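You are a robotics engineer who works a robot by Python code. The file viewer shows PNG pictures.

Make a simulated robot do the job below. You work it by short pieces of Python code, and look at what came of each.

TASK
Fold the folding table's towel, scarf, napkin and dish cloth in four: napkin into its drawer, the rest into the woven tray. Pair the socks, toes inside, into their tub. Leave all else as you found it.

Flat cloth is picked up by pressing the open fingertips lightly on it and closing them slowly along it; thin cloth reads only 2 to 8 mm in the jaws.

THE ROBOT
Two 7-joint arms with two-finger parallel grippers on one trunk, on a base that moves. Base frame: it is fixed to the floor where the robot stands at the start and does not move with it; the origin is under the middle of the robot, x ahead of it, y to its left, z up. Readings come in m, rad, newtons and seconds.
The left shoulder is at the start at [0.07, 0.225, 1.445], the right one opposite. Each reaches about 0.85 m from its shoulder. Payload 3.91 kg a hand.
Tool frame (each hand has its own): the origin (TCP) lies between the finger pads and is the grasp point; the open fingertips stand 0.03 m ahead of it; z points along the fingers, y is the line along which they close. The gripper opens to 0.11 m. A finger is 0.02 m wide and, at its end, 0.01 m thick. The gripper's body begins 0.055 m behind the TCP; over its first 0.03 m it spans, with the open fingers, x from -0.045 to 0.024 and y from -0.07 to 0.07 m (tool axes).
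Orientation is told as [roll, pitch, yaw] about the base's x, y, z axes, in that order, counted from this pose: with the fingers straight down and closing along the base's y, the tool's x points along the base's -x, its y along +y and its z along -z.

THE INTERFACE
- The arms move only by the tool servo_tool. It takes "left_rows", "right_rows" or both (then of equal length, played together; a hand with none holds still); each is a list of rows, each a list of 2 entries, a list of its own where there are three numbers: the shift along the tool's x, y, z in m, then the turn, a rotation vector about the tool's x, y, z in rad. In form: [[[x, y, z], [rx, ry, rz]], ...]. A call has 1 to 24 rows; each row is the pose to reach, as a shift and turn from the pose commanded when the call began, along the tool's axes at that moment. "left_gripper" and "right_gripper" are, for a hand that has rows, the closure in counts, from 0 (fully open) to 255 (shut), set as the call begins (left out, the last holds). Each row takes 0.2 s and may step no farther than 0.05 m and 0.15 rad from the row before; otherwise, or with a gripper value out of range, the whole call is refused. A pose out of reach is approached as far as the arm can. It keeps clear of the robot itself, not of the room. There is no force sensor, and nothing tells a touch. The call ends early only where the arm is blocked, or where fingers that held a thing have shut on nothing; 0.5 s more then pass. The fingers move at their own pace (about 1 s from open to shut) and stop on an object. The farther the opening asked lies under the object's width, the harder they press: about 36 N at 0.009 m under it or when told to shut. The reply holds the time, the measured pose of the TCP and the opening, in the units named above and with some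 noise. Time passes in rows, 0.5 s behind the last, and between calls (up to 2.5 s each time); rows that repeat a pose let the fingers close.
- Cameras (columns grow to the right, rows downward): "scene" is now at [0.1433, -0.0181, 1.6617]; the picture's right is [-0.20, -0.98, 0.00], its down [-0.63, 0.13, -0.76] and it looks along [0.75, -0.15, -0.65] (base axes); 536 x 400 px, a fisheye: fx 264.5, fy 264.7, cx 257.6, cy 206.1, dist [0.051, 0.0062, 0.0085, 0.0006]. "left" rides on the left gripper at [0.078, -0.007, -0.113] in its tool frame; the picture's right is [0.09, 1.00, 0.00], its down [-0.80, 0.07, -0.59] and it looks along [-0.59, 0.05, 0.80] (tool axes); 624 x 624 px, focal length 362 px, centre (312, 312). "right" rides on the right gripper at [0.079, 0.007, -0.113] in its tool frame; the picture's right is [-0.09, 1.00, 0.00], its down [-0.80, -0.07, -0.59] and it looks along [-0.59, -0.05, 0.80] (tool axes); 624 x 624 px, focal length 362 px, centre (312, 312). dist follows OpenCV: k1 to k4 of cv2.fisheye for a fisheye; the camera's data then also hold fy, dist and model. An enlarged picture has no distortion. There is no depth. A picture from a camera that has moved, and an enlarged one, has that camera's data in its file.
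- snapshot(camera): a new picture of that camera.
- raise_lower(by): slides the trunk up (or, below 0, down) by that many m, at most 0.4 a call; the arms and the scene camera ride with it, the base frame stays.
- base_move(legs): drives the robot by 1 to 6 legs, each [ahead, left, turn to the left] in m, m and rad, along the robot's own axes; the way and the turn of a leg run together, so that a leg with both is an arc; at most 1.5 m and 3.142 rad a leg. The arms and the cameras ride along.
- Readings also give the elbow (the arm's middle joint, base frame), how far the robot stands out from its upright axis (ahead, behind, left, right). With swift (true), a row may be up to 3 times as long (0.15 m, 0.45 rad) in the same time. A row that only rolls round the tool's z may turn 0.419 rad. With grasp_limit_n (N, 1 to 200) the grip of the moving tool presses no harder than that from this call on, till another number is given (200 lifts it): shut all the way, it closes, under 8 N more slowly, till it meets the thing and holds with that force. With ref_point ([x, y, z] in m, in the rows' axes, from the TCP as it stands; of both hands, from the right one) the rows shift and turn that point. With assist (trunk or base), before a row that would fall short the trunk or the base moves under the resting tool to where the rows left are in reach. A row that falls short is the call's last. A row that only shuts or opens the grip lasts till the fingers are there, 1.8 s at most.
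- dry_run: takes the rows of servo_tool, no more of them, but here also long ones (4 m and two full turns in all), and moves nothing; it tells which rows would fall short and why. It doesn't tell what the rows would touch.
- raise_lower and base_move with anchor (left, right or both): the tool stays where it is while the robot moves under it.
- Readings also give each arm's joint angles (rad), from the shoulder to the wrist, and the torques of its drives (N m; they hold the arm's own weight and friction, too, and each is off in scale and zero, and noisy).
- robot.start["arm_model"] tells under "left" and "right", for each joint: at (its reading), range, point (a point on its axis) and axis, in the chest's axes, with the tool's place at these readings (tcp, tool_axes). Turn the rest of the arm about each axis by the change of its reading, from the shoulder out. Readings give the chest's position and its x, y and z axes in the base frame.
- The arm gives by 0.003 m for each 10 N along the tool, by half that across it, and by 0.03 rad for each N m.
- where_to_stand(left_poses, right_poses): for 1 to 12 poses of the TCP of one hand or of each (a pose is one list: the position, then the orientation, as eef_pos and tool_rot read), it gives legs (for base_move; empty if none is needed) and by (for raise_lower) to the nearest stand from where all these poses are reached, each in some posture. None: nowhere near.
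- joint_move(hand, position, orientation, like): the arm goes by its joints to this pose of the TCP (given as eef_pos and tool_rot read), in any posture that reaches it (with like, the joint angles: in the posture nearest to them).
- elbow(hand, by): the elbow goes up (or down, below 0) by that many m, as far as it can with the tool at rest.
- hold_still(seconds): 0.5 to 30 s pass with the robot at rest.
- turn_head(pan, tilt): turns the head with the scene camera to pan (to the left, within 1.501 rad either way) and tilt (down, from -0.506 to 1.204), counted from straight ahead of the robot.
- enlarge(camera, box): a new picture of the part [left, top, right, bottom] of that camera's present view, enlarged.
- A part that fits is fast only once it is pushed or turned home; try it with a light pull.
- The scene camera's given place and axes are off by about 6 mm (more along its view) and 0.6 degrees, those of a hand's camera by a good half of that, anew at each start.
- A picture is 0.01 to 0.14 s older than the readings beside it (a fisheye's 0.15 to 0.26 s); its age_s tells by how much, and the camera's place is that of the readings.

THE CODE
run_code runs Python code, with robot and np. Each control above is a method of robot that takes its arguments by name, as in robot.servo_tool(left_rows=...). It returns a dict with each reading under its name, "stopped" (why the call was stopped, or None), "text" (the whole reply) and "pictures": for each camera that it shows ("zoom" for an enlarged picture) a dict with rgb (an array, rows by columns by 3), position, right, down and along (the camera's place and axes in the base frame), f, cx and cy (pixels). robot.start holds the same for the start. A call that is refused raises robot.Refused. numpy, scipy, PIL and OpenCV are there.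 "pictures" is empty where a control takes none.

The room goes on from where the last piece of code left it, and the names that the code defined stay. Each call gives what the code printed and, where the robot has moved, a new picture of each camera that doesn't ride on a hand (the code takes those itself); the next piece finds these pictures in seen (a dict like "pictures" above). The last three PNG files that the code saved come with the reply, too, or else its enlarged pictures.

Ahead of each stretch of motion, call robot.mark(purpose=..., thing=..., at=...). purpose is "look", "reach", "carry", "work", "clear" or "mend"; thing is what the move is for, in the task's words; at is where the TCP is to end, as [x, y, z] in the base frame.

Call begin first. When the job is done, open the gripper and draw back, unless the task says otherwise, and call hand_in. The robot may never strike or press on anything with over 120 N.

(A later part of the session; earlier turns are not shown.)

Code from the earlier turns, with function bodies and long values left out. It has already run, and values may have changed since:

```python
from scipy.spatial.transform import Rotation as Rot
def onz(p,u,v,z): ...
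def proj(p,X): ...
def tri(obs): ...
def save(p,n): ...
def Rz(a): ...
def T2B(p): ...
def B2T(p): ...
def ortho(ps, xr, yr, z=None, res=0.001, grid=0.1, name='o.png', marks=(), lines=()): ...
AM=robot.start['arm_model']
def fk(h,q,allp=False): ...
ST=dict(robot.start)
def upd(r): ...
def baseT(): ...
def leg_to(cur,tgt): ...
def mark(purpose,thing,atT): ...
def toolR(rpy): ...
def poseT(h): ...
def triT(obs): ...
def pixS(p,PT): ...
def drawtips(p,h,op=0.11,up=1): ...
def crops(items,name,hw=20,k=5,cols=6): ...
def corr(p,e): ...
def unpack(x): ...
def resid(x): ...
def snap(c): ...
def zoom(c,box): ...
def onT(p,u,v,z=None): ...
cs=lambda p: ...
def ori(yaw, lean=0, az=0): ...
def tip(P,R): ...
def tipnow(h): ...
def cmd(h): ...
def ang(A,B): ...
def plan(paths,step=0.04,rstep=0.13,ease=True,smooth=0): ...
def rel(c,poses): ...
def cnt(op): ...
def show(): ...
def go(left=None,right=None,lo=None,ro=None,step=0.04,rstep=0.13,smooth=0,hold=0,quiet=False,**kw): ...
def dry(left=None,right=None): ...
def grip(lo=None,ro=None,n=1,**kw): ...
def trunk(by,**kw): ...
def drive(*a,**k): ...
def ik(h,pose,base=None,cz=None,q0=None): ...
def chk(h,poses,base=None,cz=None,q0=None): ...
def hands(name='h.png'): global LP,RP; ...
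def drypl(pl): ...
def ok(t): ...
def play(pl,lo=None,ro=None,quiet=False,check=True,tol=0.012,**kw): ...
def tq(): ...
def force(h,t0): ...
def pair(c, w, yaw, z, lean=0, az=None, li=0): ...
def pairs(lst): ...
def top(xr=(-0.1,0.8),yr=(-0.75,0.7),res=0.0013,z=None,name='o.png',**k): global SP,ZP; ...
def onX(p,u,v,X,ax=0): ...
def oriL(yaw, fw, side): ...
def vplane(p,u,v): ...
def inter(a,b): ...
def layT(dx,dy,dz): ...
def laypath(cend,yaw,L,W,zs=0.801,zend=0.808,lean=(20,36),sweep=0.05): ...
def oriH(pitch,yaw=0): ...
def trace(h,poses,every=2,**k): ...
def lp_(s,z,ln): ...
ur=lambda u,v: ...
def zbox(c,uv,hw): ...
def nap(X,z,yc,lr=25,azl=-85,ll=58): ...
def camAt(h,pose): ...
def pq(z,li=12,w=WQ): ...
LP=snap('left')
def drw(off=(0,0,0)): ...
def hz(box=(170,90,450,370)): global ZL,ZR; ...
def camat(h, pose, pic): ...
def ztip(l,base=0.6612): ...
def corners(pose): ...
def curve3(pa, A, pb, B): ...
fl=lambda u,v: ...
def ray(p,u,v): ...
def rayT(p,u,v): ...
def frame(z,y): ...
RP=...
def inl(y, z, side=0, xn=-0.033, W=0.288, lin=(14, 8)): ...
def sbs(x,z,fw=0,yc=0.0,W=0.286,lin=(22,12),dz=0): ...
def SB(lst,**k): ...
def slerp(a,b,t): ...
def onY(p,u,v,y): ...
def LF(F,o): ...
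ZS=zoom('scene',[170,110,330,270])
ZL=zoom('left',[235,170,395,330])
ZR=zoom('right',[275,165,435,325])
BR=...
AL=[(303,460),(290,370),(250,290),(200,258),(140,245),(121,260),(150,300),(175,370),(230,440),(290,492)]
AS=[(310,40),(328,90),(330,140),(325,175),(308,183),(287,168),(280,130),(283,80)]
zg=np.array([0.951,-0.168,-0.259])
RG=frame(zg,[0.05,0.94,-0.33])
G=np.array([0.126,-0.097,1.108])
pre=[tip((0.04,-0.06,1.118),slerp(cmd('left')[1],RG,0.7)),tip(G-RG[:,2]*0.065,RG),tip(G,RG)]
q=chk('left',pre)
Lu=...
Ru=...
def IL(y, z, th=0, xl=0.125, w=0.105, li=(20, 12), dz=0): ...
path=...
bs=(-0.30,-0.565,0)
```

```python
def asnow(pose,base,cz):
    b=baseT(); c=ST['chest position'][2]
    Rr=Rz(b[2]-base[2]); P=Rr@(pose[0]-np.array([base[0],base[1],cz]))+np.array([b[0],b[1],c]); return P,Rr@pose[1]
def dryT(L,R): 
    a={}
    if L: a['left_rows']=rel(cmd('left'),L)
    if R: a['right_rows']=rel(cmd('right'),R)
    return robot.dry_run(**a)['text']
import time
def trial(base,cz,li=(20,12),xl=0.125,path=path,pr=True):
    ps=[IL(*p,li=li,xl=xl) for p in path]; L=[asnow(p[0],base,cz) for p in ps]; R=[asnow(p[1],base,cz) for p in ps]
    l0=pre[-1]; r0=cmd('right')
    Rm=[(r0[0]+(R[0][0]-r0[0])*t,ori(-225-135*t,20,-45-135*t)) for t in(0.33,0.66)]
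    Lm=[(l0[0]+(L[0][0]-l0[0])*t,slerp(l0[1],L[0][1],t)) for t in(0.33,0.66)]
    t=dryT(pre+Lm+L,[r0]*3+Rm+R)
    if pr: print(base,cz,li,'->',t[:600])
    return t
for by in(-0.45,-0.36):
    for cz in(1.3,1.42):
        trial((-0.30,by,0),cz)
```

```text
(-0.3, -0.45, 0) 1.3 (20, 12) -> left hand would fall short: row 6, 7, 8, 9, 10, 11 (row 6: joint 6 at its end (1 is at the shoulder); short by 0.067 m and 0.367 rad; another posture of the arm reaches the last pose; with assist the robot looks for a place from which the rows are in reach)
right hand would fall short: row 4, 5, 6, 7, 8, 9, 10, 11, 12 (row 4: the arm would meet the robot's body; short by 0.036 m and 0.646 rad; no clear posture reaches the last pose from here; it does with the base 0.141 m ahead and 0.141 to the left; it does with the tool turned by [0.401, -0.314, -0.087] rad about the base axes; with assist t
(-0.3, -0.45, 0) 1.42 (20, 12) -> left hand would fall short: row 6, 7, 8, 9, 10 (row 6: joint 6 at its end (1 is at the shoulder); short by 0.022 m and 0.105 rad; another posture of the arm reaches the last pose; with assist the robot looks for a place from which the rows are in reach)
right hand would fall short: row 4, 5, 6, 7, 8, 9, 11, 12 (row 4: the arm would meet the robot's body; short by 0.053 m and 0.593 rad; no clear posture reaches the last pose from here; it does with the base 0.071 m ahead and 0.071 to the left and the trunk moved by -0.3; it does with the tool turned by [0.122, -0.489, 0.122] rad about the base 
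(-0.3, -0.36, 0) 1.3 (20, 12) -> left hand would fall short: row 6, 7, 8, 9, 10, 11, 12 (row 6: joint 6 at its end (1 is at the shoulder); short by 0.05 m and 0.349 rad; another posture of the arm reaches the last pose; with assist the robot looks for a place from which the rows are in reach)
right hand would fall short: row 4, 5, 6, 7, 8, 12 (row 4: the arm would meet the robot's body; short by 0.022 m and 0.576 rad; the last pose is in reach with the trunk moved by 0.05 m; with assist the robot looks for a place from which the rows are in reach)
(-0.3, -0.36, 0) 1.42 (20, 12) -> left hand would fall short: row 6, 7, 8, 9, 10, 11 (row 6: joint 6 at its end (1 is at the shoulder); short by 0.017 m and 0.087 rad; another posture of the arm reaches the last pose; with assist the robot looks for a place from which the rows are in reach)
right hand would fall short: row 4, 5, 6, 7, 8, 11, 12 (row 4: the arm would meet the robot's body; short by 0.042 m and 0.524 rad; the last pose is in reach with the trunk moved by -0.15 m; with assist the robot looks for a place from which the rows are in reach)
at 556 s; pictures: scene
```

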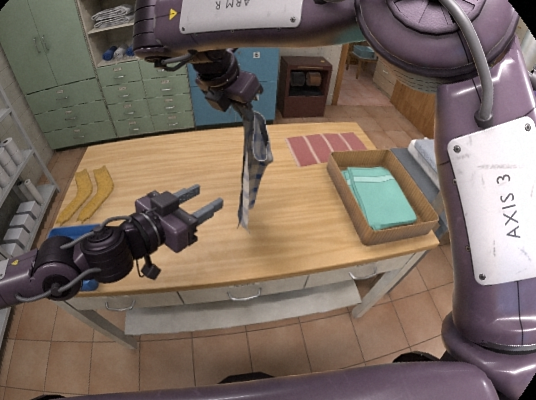

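```python
import re
def IL(y,z,th=0,ll=20,lr=8,xl=0.125,w=0.105,tw=15,dz=0):
    Rx=Rot.from_rotvec([np.radians(th),0,0]).as_matrix()
    return tip((xl,y,z),Rx@ori(0,ll,0)),tip((xl+w,y,z+dz),Rx@ori(tw,lr,180))
def short(t): return ' | '.join(re.sub(r'; (another|no clear|the last|it does|with assist).*','',l) for l in t.split('\n'))
def trial(base,cz,path,tw=15,pr=True,mid=(0.0,-0.03)):
    ps=[IL(*p,tw=tw) for p in path]; L=[asnow(p[0],base,cz) for p in ps]; R=[asnow(p[1],base,cz) for p in ps]
    l0=pre[-1]; r0=cmd('right')
    ts=(0.25,0.5,0.75)
    Rm=[(r0[0]+(R[0][0]-r0[0])*min(1,t*1.4),ori(-225-(135-tw)*t,32-24*min(1,t*1.3),-45-(135-tw)*t)) for t in ts]
    Lm=[(l0[0]+(L[0][0]-l0[0])*min(1,t*1.4),slerp(l0[1],L[0][1],t)) for t in ts]
    t=dryT(pre+Lm+L,[r0]*3+Rm+R)
    if pr: print(base,cz,'->',short(t))
    return t
path=[(-0.46,1.15,0,45),(-0.52,1.11,10,40),(-0.60,1.08,12,35),(-0.64,0.98,0,28),(-0.60,0.96,-15,25),(-0.53,0.91,-25,20),(-0.485,0.845,-28,18)]
for by in(-0.45,-0.38,-0.32):
    for cz in(1.3,1.38):
        trial((-0.30,by,0),cz,path)
```

```text
(-0.3, -0.45, 0) 1.3 -> left hand would fall short: row 7, 8, 9, 10, 13 (row 7: joint 6 at its end (1 is at the shoulder); short by 0.001 m and 0.087 rad | right hand would fall short: row 4, 5, 6, 7, 8, 9, 13 (row 4: the arm would meet the robot's body; short by 0.032 m and 0.384 rad
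(-0.3, -0.45, 0) 1.38 -> left hand would fall short: row 10 (row 10: the arm would meet the robot's body; short by 0.017 m and 0.035 rad | right hand would fall short: row 4, 5, 6, 7, 8, 9, 12, 13 (row 4: the arm would meet the robot's body; short by 0.037 m and 0.297 rad
(-0.3, -0.38, 0) 1.3 -> left hand would fall short: row 7, 8, 9, 10, 11, 12 (row 7: joint 6 at its end (1 is at the shoulder); short by 0.0 m and 0.122 rad | right hand would fall short: row 4, 5, 6, 7, 8, 13 (row 4: the arm would meet the robot's body; short by 0.018 m and 0.262 rad
(-0.3, -0.38, 0) 1.38 -> left hand would fall short: row 9, 10, 11 (row 9: the arm would meet the robot's body; short by 0.036 m and 0.035 rad | right hand would fall short: row 4, 13 (row 4: the arm would meet the robot's body; short by 0.009 m and 0.07 rad
(-0.3, -0.32, 0) 1.3 -> left hand would fall short: row 7, 8, 9, 10, 11, 12, 13 (row 7: joint 6 at its end (1 is at the shoulder); short by 0.003 m and 0.105 rad
(-0.3, -0.32, 0) 1.38 -> left hand would fall short: row 8, 9, 10, 11, 12 (row 8: the arm would meet the robot's body; short by 0.006 m and 0.017 rad | right hand would fall short: row 13 (row 13: joint 3 at its end (1 is at the shoulder); short by 0.021 m and 0.017 rad
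at 556 s; pictures: scene
```

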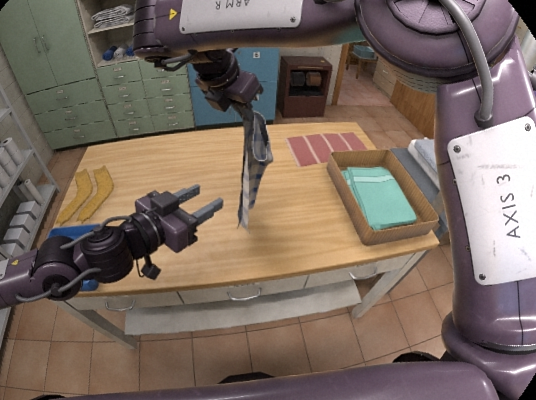

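```python
path=[(-0.50,1.135,5,48),(-0.55,1.10,0,42),(-0.60,1.07,-10,38),(-0.64,0.98,-18,30),(-0.60,0.96,-20,26),(-0.53,0.91,-22,22),(-0.485,0.845,-22,18)]
for bx in(-0.30,-0.34):
  for by in(-0.39,-0.35):
    for cz in(1.3,1.35):
        trial((bx,by,0),cz,path)
```

```text
(-0.3, -0.39, 0) 1.3 -> left hand would fall short: row 7, 8, 10, 11 (row 7: joint 6 at its end (1 is at the shoulder); short by 0.001 m and 0.14 rad | right hand would fall short: row 4, 5 (row 4: the arm would meet the robot's body; short by 0.01 m and 0.122 rad
(-0.3, -0.39, 0) 1.35 -> right hand would fall short: row 13 (row 13: joint 3 at its end (1 is at the shoulder); short by 0.019 m and 0.0 rad
(-0.3, -0.35, 0) 1.3 -> left hand would fall short: row 7, 9, 10, 11, 12 (row 7: joint 6 at its end (1 is at the shoulder); short by 0.001 m and 0.105 rad
(-0.3, -0.35, 0) 1.35 -> left hand would fall short: row 9, 10, 11, 12 (row 9: the arm would meet the robot's body; short by 0.025 m and 0.087 rad
(-0.34, -0.39, 0) 1.3 -> left hand would fall short: row 10, 11, 12 (row 10: the arm would meet the robot's body; short by 0.078 m and 0.175 rad | right hand would fall short: row 4, 5, 6, 7, 8, 9, 13 (row 4: the arm would meet the robot's body; short by 0.016 m and 0.227 rad
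(-0.34, -0.39, 0) 1.35 -> right hand would fall short: row 4, 5, 12, 13 (row 4: the arm would meet the robot's body; short by 0.011 m and 0.105 rad
(-0.34, -0.35, 0) 1.3 -> left hand would fall short: row 9, 10, 11, 12 (row 9: the arm would meet the robot's body; short by 0.04 m and 0.14 rad | right hand would fall short: row 5, 13 (row 5: joint 3, 5 at its end (1 is at the shoulder); short by 0.039 m and 0.471 rad
(-0.34, -0.35, 0) 1.35 -> left hand would fall short: row 9, 10, 11, 12 (row 9: the arm would meet the robot's body; short by 0.031 m and 0.122 rad | right hand would fall short: row 13 (row 13: joint 3 at its end (1 is at the shoulder); short by 0.06 m and 0.0 rad
at 556 s; pictures: scene
```

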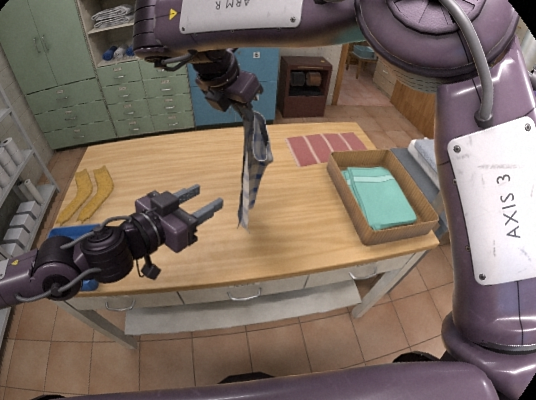

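```python
mark('reach','dish cloth',G-RG[:,2]*0.03)
go(left=[pre[0],tip(G-RG[:,2]*0.06,RG),tip(G-RG[:,2]*0.04,RG)],lo=0.056,smooth=1)
hands(); ZS=zoom('scene',[200,100,320,220]); save(ZS,'zs.png')
```

```text
left tip [ 0.089  -0.0886  1.1187] err [0.001  0.0016 0.0003] open 0.0559 elb [-0.11  0.3   1.18] q [ 1.35  0.3  -1.72  1.98  0.56 -1.51  1.46]
right tip [ 0.16   -0.0707  1.1853] err [-0.0002 -0.0007  0.0003] open 0.0022 elb [-0.18 -0.15  1.45] q [ 2.38 -0.18 -2.33  1.15 -1.37  0.55  0.27]
at 559 s; pictures: scene, h.png, zs.png
```

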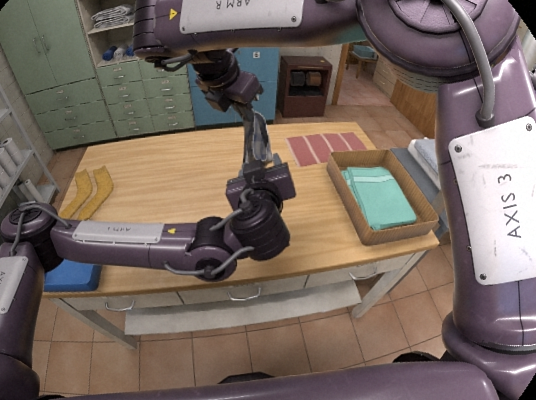

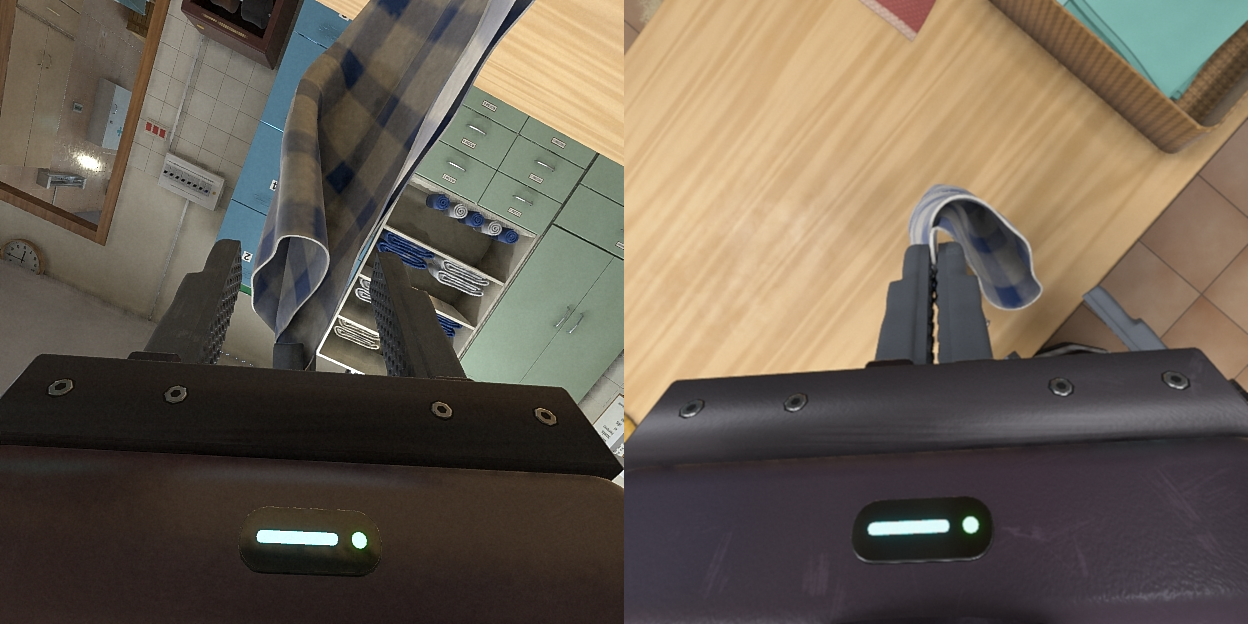

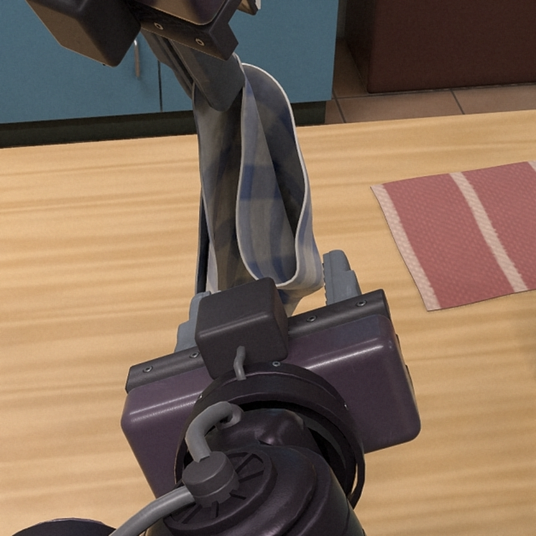

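```python
G=np.array([0.126,-0.101,1.108])
mark('reach','dish cloth',G-RG[:,2]*0.03)
go(left=tip(G,RG),step=0.025,quiet=True)
grip(lo=0,grasp_limit_n=25)
hands()
```

```text
left tip [ 0.1277 -0.0996  1.108 ] err [0.0017 0.0013 0.0001] open 0.0029 elb [-0.11  0.29  1.15] q [ 1.23  0.26 -1.61  1.84  0.52 -1.39  1.4 ]
right tip [ 0.1603 -0.0712  1.1849] err [ 0.0002 -0.0012 -0.0001] open 0.0022 elb [-0.18 -0.15  1.45] q [ 2.38 -0.18 -2.33  1.15 -1.37  0.55  0.27]
at 563 s; pictures: scene, h.png
```

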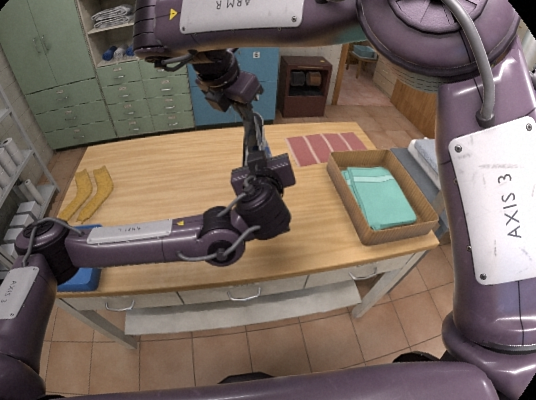

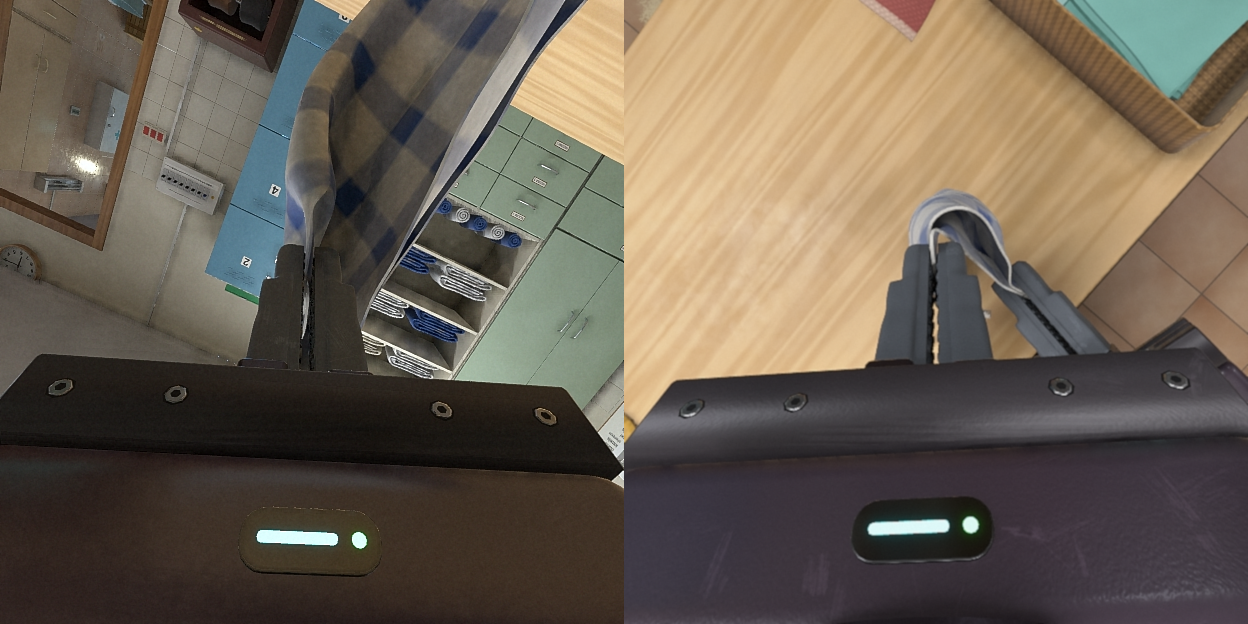

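```python
BS=(-0.30,-0.39,0.0); CZ=1.345; Wd_=0.098
def unwind(cz_now,cz):
    p0=IL(*path[0],w=Wd_); L0=asnow(p0[0],BS,cz); R0=asnow(p0[1],BS,cz); l0=cmd('left'); r0=cmd('right'); tw=15
    ts=np.linspace(0,1,9)[1:]; sm=lambda t:1-(1-t)**1.6
    Rm=[(r0[0]+(R0[0]-r0[0])*sm(t),ori(-225-(135-tw)*t,32-24*sm(t),-45-135*t)) for t in ts[:-1]]+[R0]
    Lm=[(l0[0]+(L0[0]-l0[0])*sm(t),slerp(l0[1],L0[1],t)) for t in ts]
    return Lm,Rm
Lm,Rm=unwind(1.25,CZ)
ps=[IL(*p,w=Wd_) for p in path[1:]]
print(short(dryT(Lm+[asnow(p[0],BS,CZ) for p in ps],Rm+[asnow(p[1],BS,CZ) for p in ps])))
print([round(float(np.linalg.norm((a[0]+0.03*a[1][:,2])-(b[0]+0.03*b[1][:,2]))),3) for a,b in zip(Lm,Rm)])
t=drypl(plan({'left':Lm,'right':Rm},0.04,0.15)); print(short(t))
```

```text
left hand would fall short: row 11 (row 11: the arm would meet the robot's body; short by 0.03 m and 0.07 rad | right hand would fall short: row 14 (row 14: the arm would meet the robot's body; short by 0.005 m and 0.0 rad
[0.079, 0.073, 0.072, 0.075, 0.081, 0.088, 0.094, 0.098]
every row is in reach
at 564 s; pictures: scene
```

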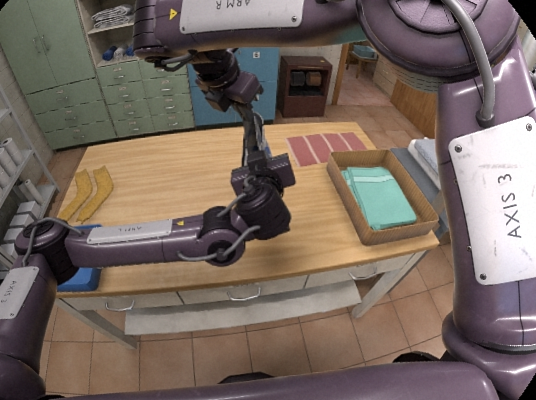

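```python
mark('carry','dish cloth',(0.07,-0.105,1.165))
trunk(0.095)
Lm,Rm=unwind(None,ST['chest position'][2])
go(left=Lm,right=Rm,step=0.04,rstep=0.14)
hands(); ZS=zoom('scene',[200,120,380,300]); save(ZS,'zs.png')
```

```text
chest z 1.3453
left tip [-0.0339 -0.1037  1.1352] err [-0.0003 -0.0008  0.0002] open 0.0029 elb [-0.16  0.22  1.15] q [ 0.87  0.03 -1.37  1.99  0.04 -2.02  1.27]
right tip [ 0.0631 -0.1027  1.1369] err [-0.0013 -0.0004  0.0019] open 0.0022 elb [-0.13 -0.31  1.48] q [ 2.09  0.35 -2.11  1.43 -1.28  0.69  2.33]
at 570 s; pictures: scene, h.png, zs.png
```

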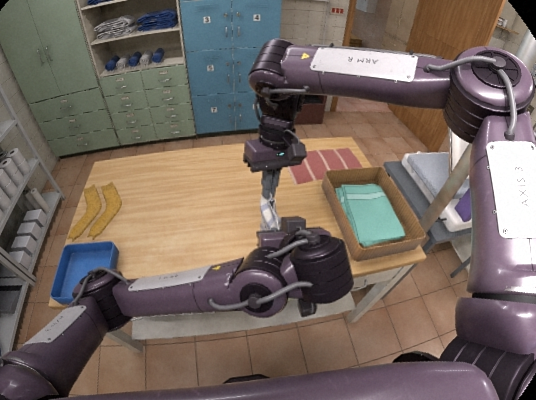

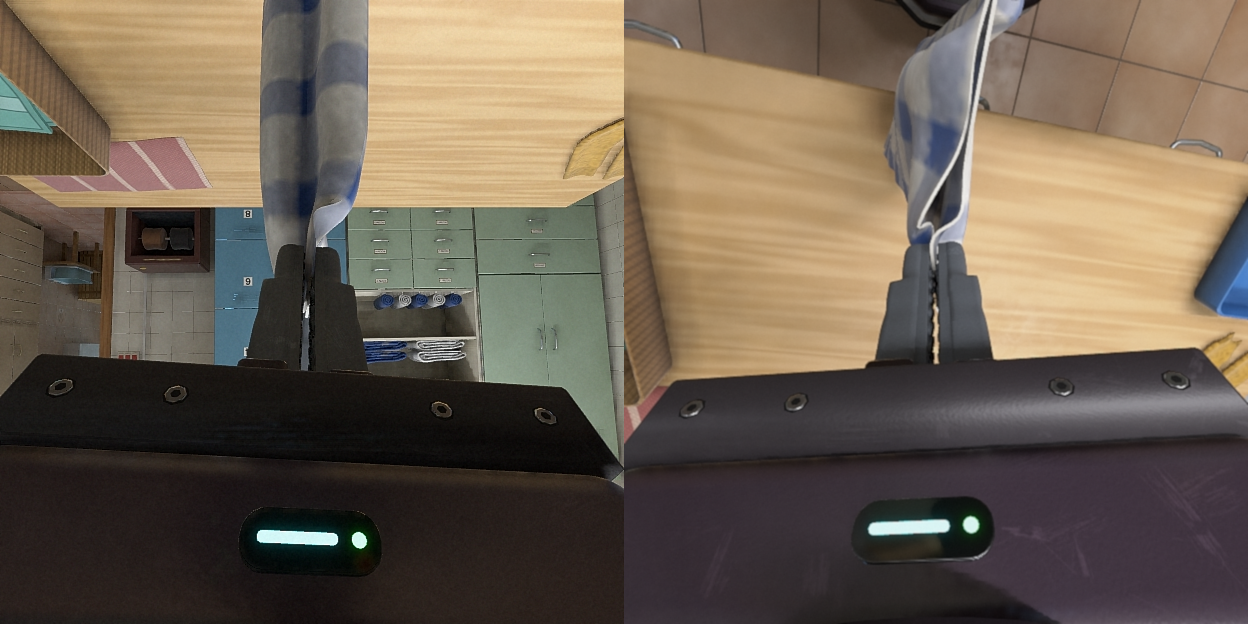

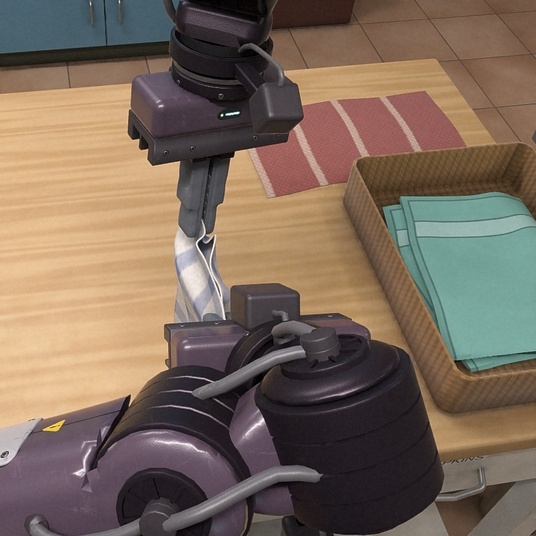

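```python
mark('carry','dish cloth',(0.22,-0.50,1.165))
drive([-0.30,-0.39,0.0]); print(baseT()); show()
hands(); ZS=zoom('scene',[200,160,400,360]); save(ZS,'zs.png')
```

```text
legs [[ 0.158 -0.396 -0.004]] base [-0.3015 -0.3914 -0.0015]
[-0.3015 -0.3914 -0.0015]
left tip [ 0.1225 -0.4969  1.1354] err [0. 0. 0.] open 0.0029 elb [-0.   -0.18  1.16] q [ 0.87  0.04 -1.38  1.99  0.04 -2.02  1.27]
right tip [ 0.2192 -0.4965  1.1375] err [0. 0. 0.] open 0.0022 elb [ 0.02 -0.7   1.48] q [ 2.09  0.35 -2.11  1.43 -1.28  0.69  2.33]
at 574 s; pictures: scene, h.png, zs.png
```

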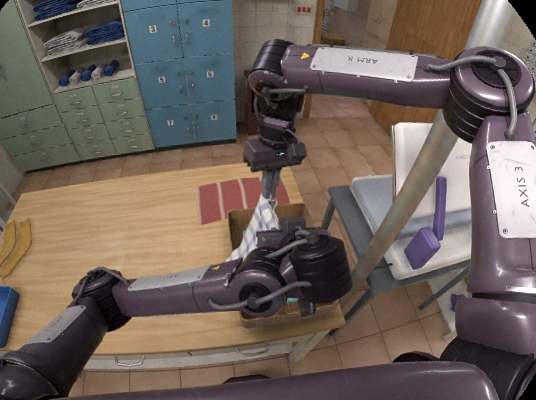

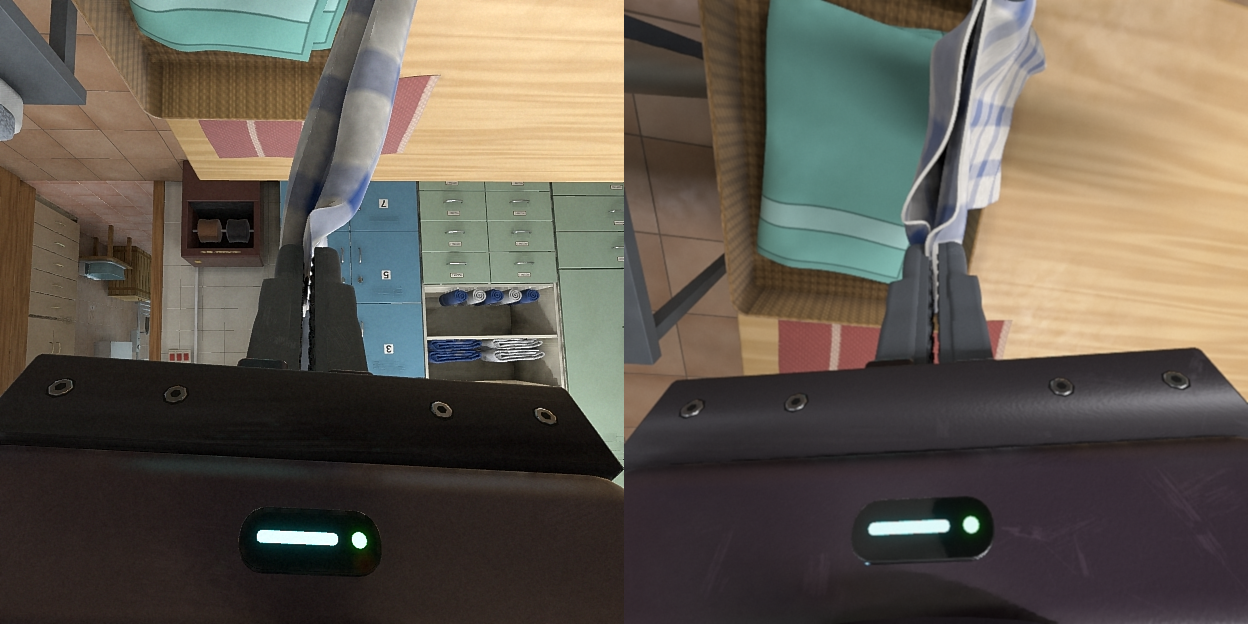

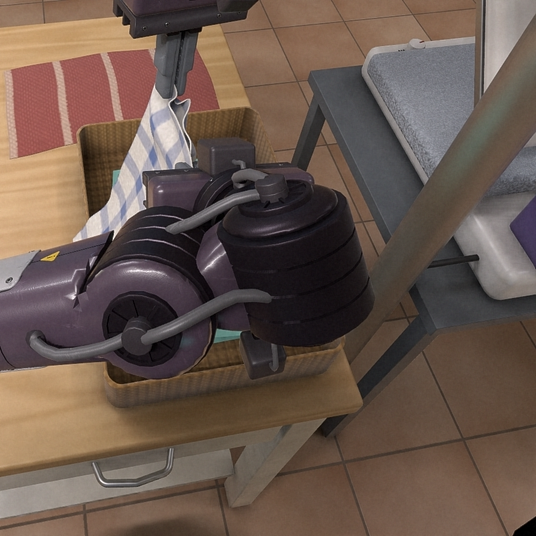

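```python
def ILs(lst,**k):
    a=[IL(*p,**k) for p in lst]; return {'left':[p[0] for p in a],'right':[p[1] for p in a]}
def trypath(lst,**k):
    pl=plan(ILs(lst,**k),0.03,0.13); print(len(pl['left']),short(drypl(pl))); return pl
K=dict(w=0.106,xl=0.12)
p1=[(-0.55,1.10,0,46),(-0.60,1.07,-12,42)]
p2=[(-0.62,1.02,-20,38),(-0.635,0.975,-24,34)]
p3=[(-0.59,0.965,-24,30),(-0.53,0.915,-22,24,4),(-0.485,0.845,-20,18,0)]
trypath(p1,**K); trypath(p1+p2,**K); _=trypath(p1+p2+p3,**K)
```

```text
5 every row is in reach
9 every row is in reach
16 every row is in reach
at 574 s; pictures: scene
```

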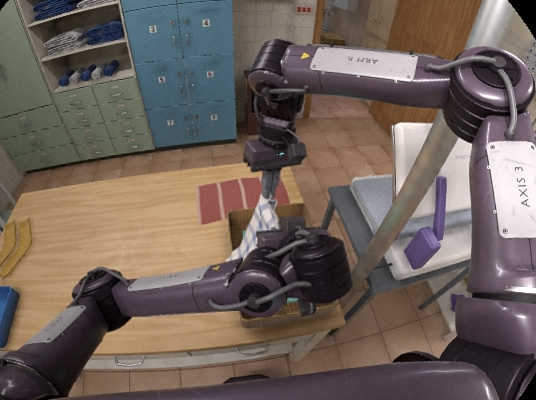

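```python
mark('work','dish cloth',(0.226,-0.60,1.10))
play(plan(ILs(p1,**K),0.025,0.13))
hands(); ZS=zoom('scene',[200,160,400,360]); save(ZS,'zs.png')
```

```text
left tip [ 0.1228 -0.6029  1.0685] err [ 0.0027 -0.003  -0.0015] open 0.0029 elb [-0.03 -0.22  1.13] q [ 0.76 -0.11 -1.42  1.72  0.15 -1.68  1.41]
right tip [ 0.2247 -0.6038  1.0688] err [-0.0011 -0.004  -0.0012] open 0.0022 elb [ 0.03 -0.69  1.46] q [ 2.03  0.31 -2.32  1.4  -1.33  0.54  2.24]
at 576 s; pictures: scene, h.png, zs.png
```

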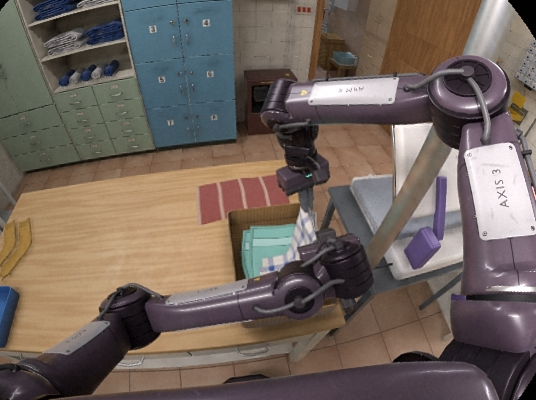

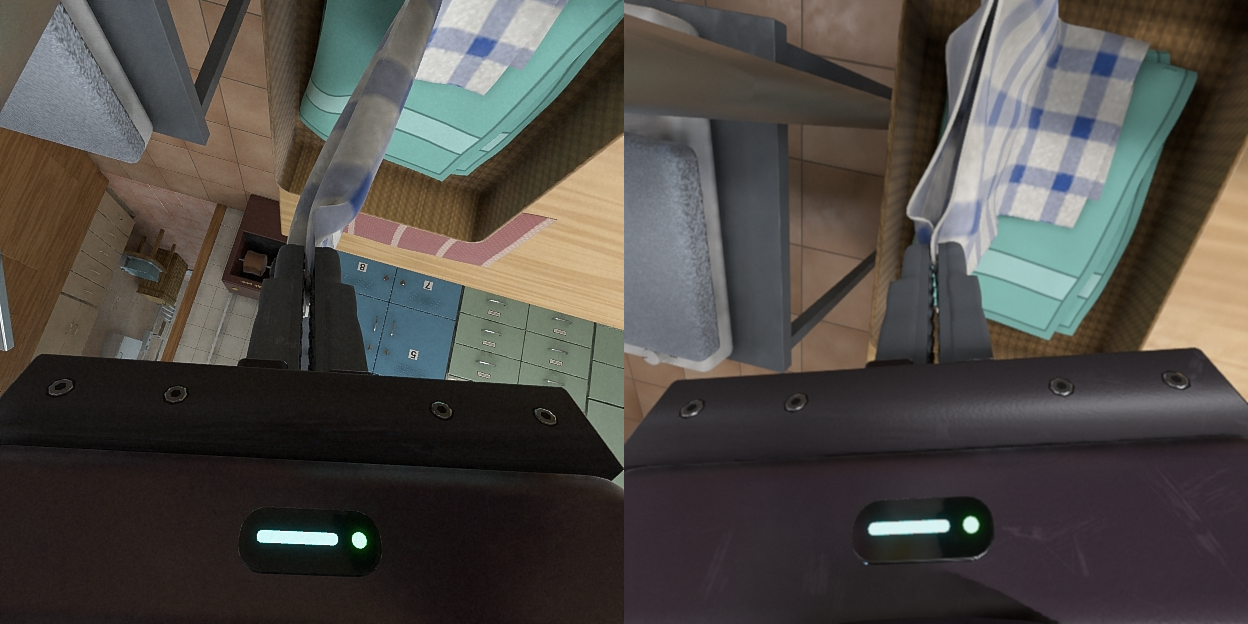

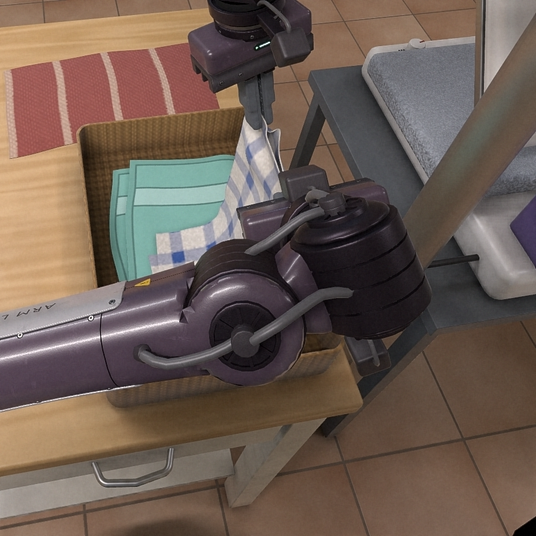

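```python
a=triT([(RP,449,228),(LP,485,95),(ZS,156,235)]); b=triT([(RP,479,198),(LP,523,68),(ZS,150,257)]); print(a,b)
zt=a[0][2]
for uv in[(524,45),(490,35),(378,215),(436,22)]: print(uv,np.round(onT(RP,*uv,z=zt),3))
print('towel',triT([(RP,426,339),(LP,443,181),(ZS,131,160)]))
print('rim far-left',triT([(LP,470,242),(ZS,80,127)]))
for uv in[(262,280),(270,150),(280,10)]: print('right rim',np.round(onT(RP,*uv,z=0.875),3))
ZR=zoom('right',[260,0,600,340]); save(ZR,'z.png')
```

```text
(array([ 0.24  , -0.4984,  0.8286]), array([0.0024, 0.0008, 0.0028])) (array([ 0.2058, -0.4838,  0.8315]), array([0.004 , 0.0011, 0.0029]))
(524, 45) [ 0.085 -0.49   0.829]
(490, 35) [ 0.083 -0.519  0.829]
(378, 215) [ 0.244 -0.571  0.829]
(436, 22) [ 0.08  -0.564  0.829]
towel (array([ 0.3695, -0.4812,  0.8318]), array([0.0025, 0.0015, 0.0024]))
rim far-left (array([ 0.4088, -0.4137,  0.8767]), array([0.0024, 0.0024]))
right rim [ 0.327 -0.674  0.875]
right rim [ 0.2   -0.681  0.875]
right rim [ 0.1   -0.685  0.875]
at 577 s; pictures: z.png
```

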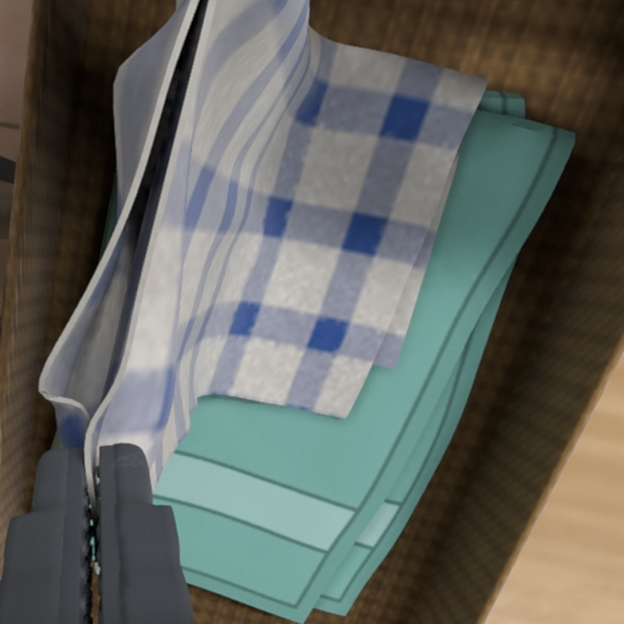

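```python
K=dict(w=0.106,xl=0.11)
p2=[(-0.63,1.02,-20,38),(-0.648,0.972,-24,34),(-0.61,0.958,-25,30),(-0.56,0.922,-24,26,5),(-0.528,0.885,-22,22,2)]
pl=plan(ILs(p2,**K),0.025,0.13,smooth=1); t=drypl(pl); print(short(t))
if ok(t):
    mark('work','dish cloth',(0.216,-0.52,0.91)); play(pl)
    hands(); ZS=zoom('scene',[200,160,400,360]); save(ZS,'zs.png')
```

```text
every row is in reach
left tip [ 0.1125 -0.5299  0.8848] err [ 0.0023 -0.0019 -0.0003] open 0.0029 elb [-0.16 -0.15  1.05] q [ 0.19  0.12 -0.97  1.68 -0.2  -1.16  1.29]
right tip [ 0.215  -0.5294  0.8841] err [-0.0007 -0.0014 -0.0009] open 0.0022 elb [ 0.07 -0.59  1.33] q [ 1.56 -0.04 -2.36  1.09 -1.23  0.23  2.46]
at 580 s; pictures: scene, h.png, zs.png
```

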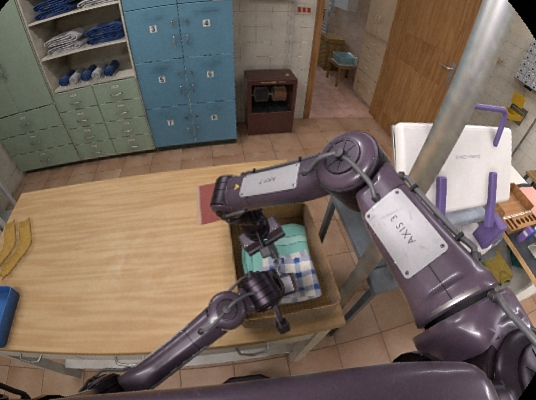

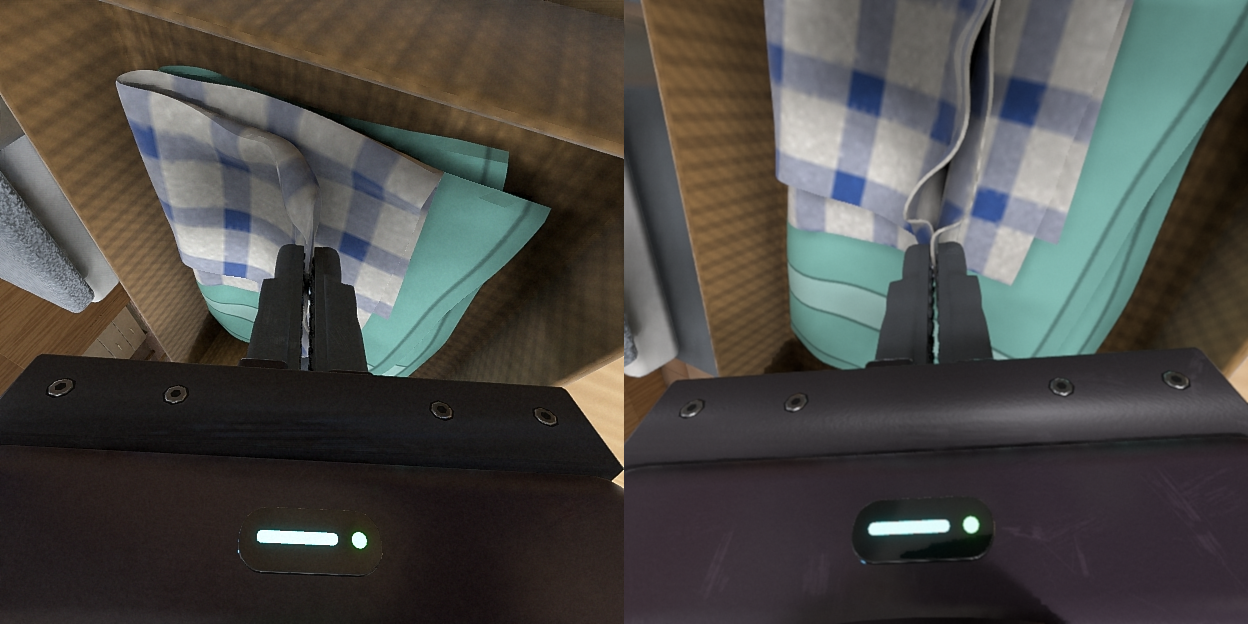

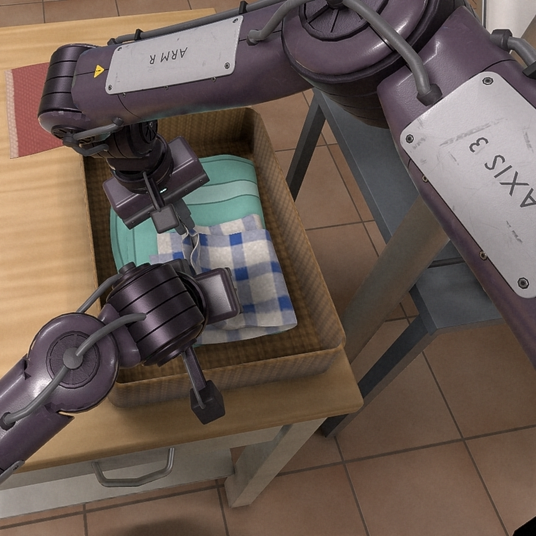

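```python
print('crease near',triT([(LP,118,80),(ZS,296,325)]))
print('crease far',triT([(RP,153,180),(ZS,268,228),(LP,186,262)]), triT([(RP,165,225),(ZS,260,215),(LP,197,283)]))
print('hem near',np.round(onT(LP,443,173,z=0.83),3),'far',triT([(RP,386,286),(LP,358,338)]),triT([(RP,436,243),(LP,389,318)]))
ZL=zoom('left',[100,40,460,400]); ZR=zoom('right',[130,0,490,360]); save(np.hstack([ZL['rgb'],ZR['rgb']]),'z.png')
```

```text
crease near (array([ 0.0797, -0.6441,  0.8511]), array([0.0004, 0.0004]))
crease far (array([ 0.2167, -0.6478,  0.8464]), array([0.0012, 0.0027, 0.0027])) (array([ 0.2412, -0.6424,  0.8459]), array([0.002 , 0.0043, 0.0027]))
hem near [ 0.086 -0.491  0.83 ] far (array([ 0.2363, -0.4977,  0.8383]), array([0.0004, 0.0004])) (array([ 0.2079, -0.4818,  0.8289]), array([0.0014, 0.0014]))
at 580 s; pictures: z.png
```

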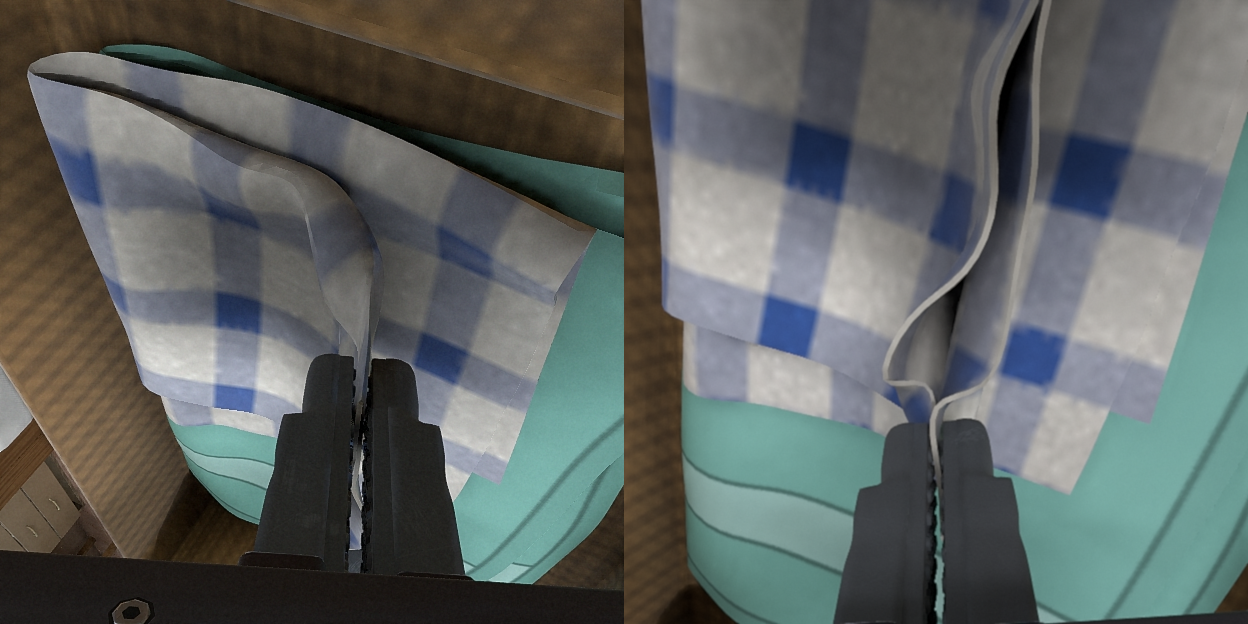

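```python
K=dict(w=0.108,xl=0.108)
pl=plan(ILs([(-0.508,0.862,-24,20,0),(-0.497,0.849,-25,18,0)],**K),0.02,0.13); t=drypl(pl); print(short(t))
pl2=plan(ILs([(-0.508,0.862,-24,20,0),(-0.497,0.849,-25,18,0),(-0.48,0.875,-24,18,0),(-0.48,0.93,-18,20,3)],**K),0.03,0.13); print(short(drypl(pl2)))
if ok(t):
    mark('work','dish cloth',(0.216,-0.485,0.876)); play(pl)
    hands()
```

```text
every row is in reach
every row is in reach
left tip [ 0.1111 -0.4978  0.8497] err [ 0.003  -0.0008  0.0006] open 0.0029 elb [-0.2  -0.14  1.05] q [ 0.07  0.13 -0.78  1.66 -0.38 -1.04  1.27]
right tip [ 0.2144 -0.4968  0.8477] err [-0.0012  0.0001 -0.0013] open 0.0022 elb [ 0.05 -0.54  1.28] q [ 1.4  -0.2  -2.36  0.83 -1.28  0.18  2.42]
at 581 s; pictures: scene, h.png
```

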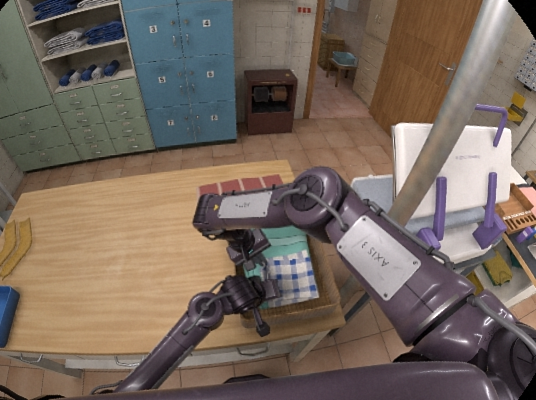

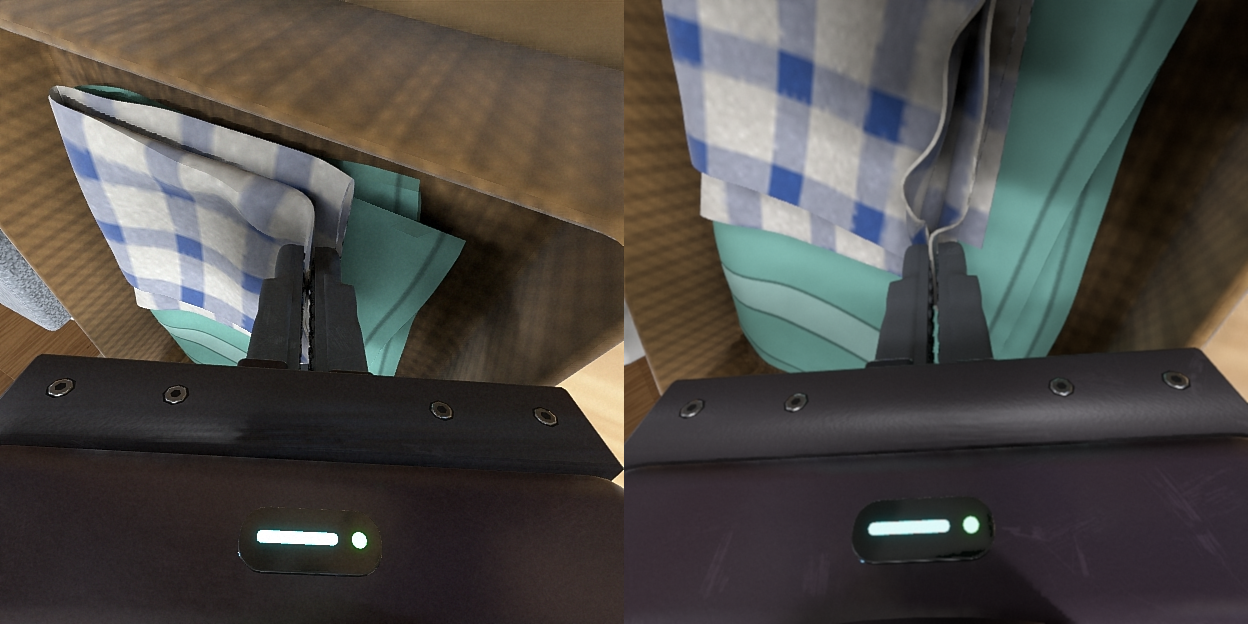

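```python
mark('clear','dish cloth',(0.216,-0.47,0.99))
grip(lo=0.026,ro=0.026,quiet=True)
play(plan(ILs([(-0.484,0.875,-24,18,0),(-0.485,0.92,-18,20,3),(-0.50,0.97,-10,26,5)],**K),0.03,0.13))
hands(); ZS=zoom('scene',[200,160,400,360]); save(ZS,'zs.png')
```

```text
left tip [ 0.1092 -0.5005  0.9701] err [ 0.0012 -0.0005  0.    ] open 0.0259 elb [-0.13 -0.15  1.06] q [ 0.3   0.1  -1.01  1.87 -0.32 -1.57  1.4 ]
right tip [ 0.2173 -0.4997  0.9699] err [ 0.0013  0.0002 -0.0001] open 0.0262 elb [ 0.07 -0.65  1.37] q [ 1.69  0.17 -2.08  1.27 -1.33  0.25  2.38]
at 585 s; pictures: scene, h.png, zs.png
```

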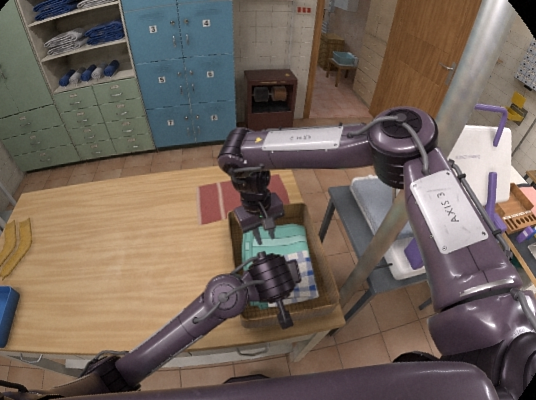

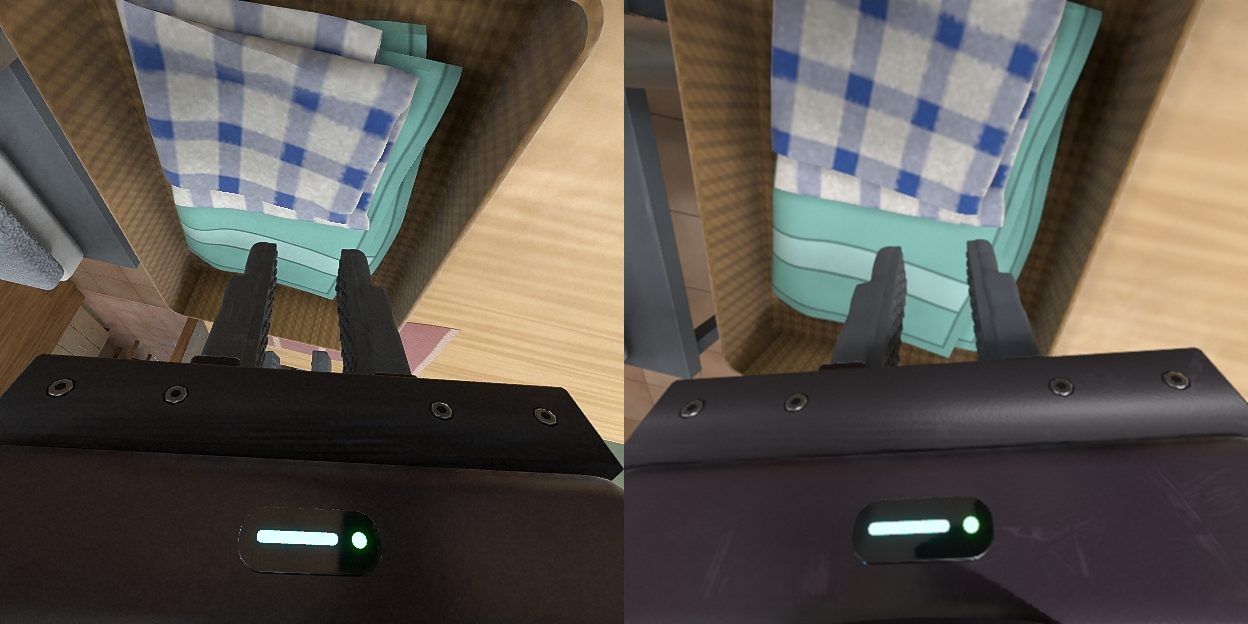

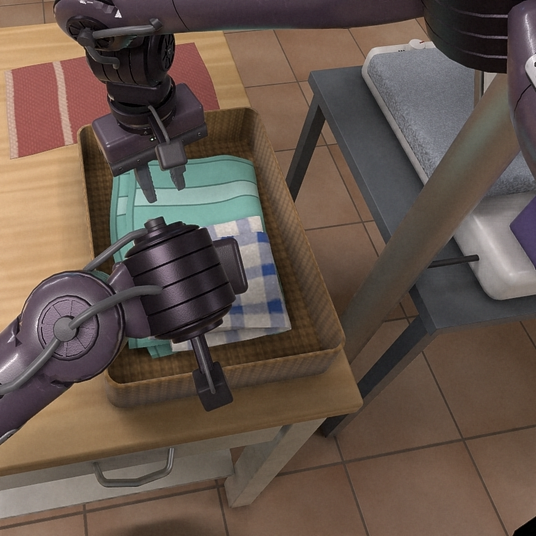

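```python
ortho([ZS,RP,LP],(0.02,0.42),(-0.70,-0.40),z=0.84,res=0.0006,grid=0.05,name='o.png')
print(triT([(LP,348,225),(RP,352,226)]),triT([(LP,366,230),(RP,379,228)]))
print(triT([(LP,171,185),(RP,147,150)]),triT([(LP,175,205),(RP,152,190)]))
print(np.round(onT(LP,418,77,z=0.842),3),np.round(onT(LP,381,30,z=0.832),3))
ZS2=zoom('scene',[185,150,305,270]); save(ZS2,'zs.png')
```

```text
(array([ 0.2402, -0.4843,  0.8239]), array([0.0001, 0.0001])) (array([ 0.2354, -0.4651,  0.8296]), array([0.0021, 0.0021]))
(array([ 0.2108, -0.6415,  0.8505]), array([0.0015, 0.0015])) (array([ 0.2408, -0.6451,  0.8452]), array([0.0011, 0.0011]))
[ 0.091 -0.467  0.842] [ 0.077 -0.493  0.832]
at 585 s; pictures: o.png, zs.png
```

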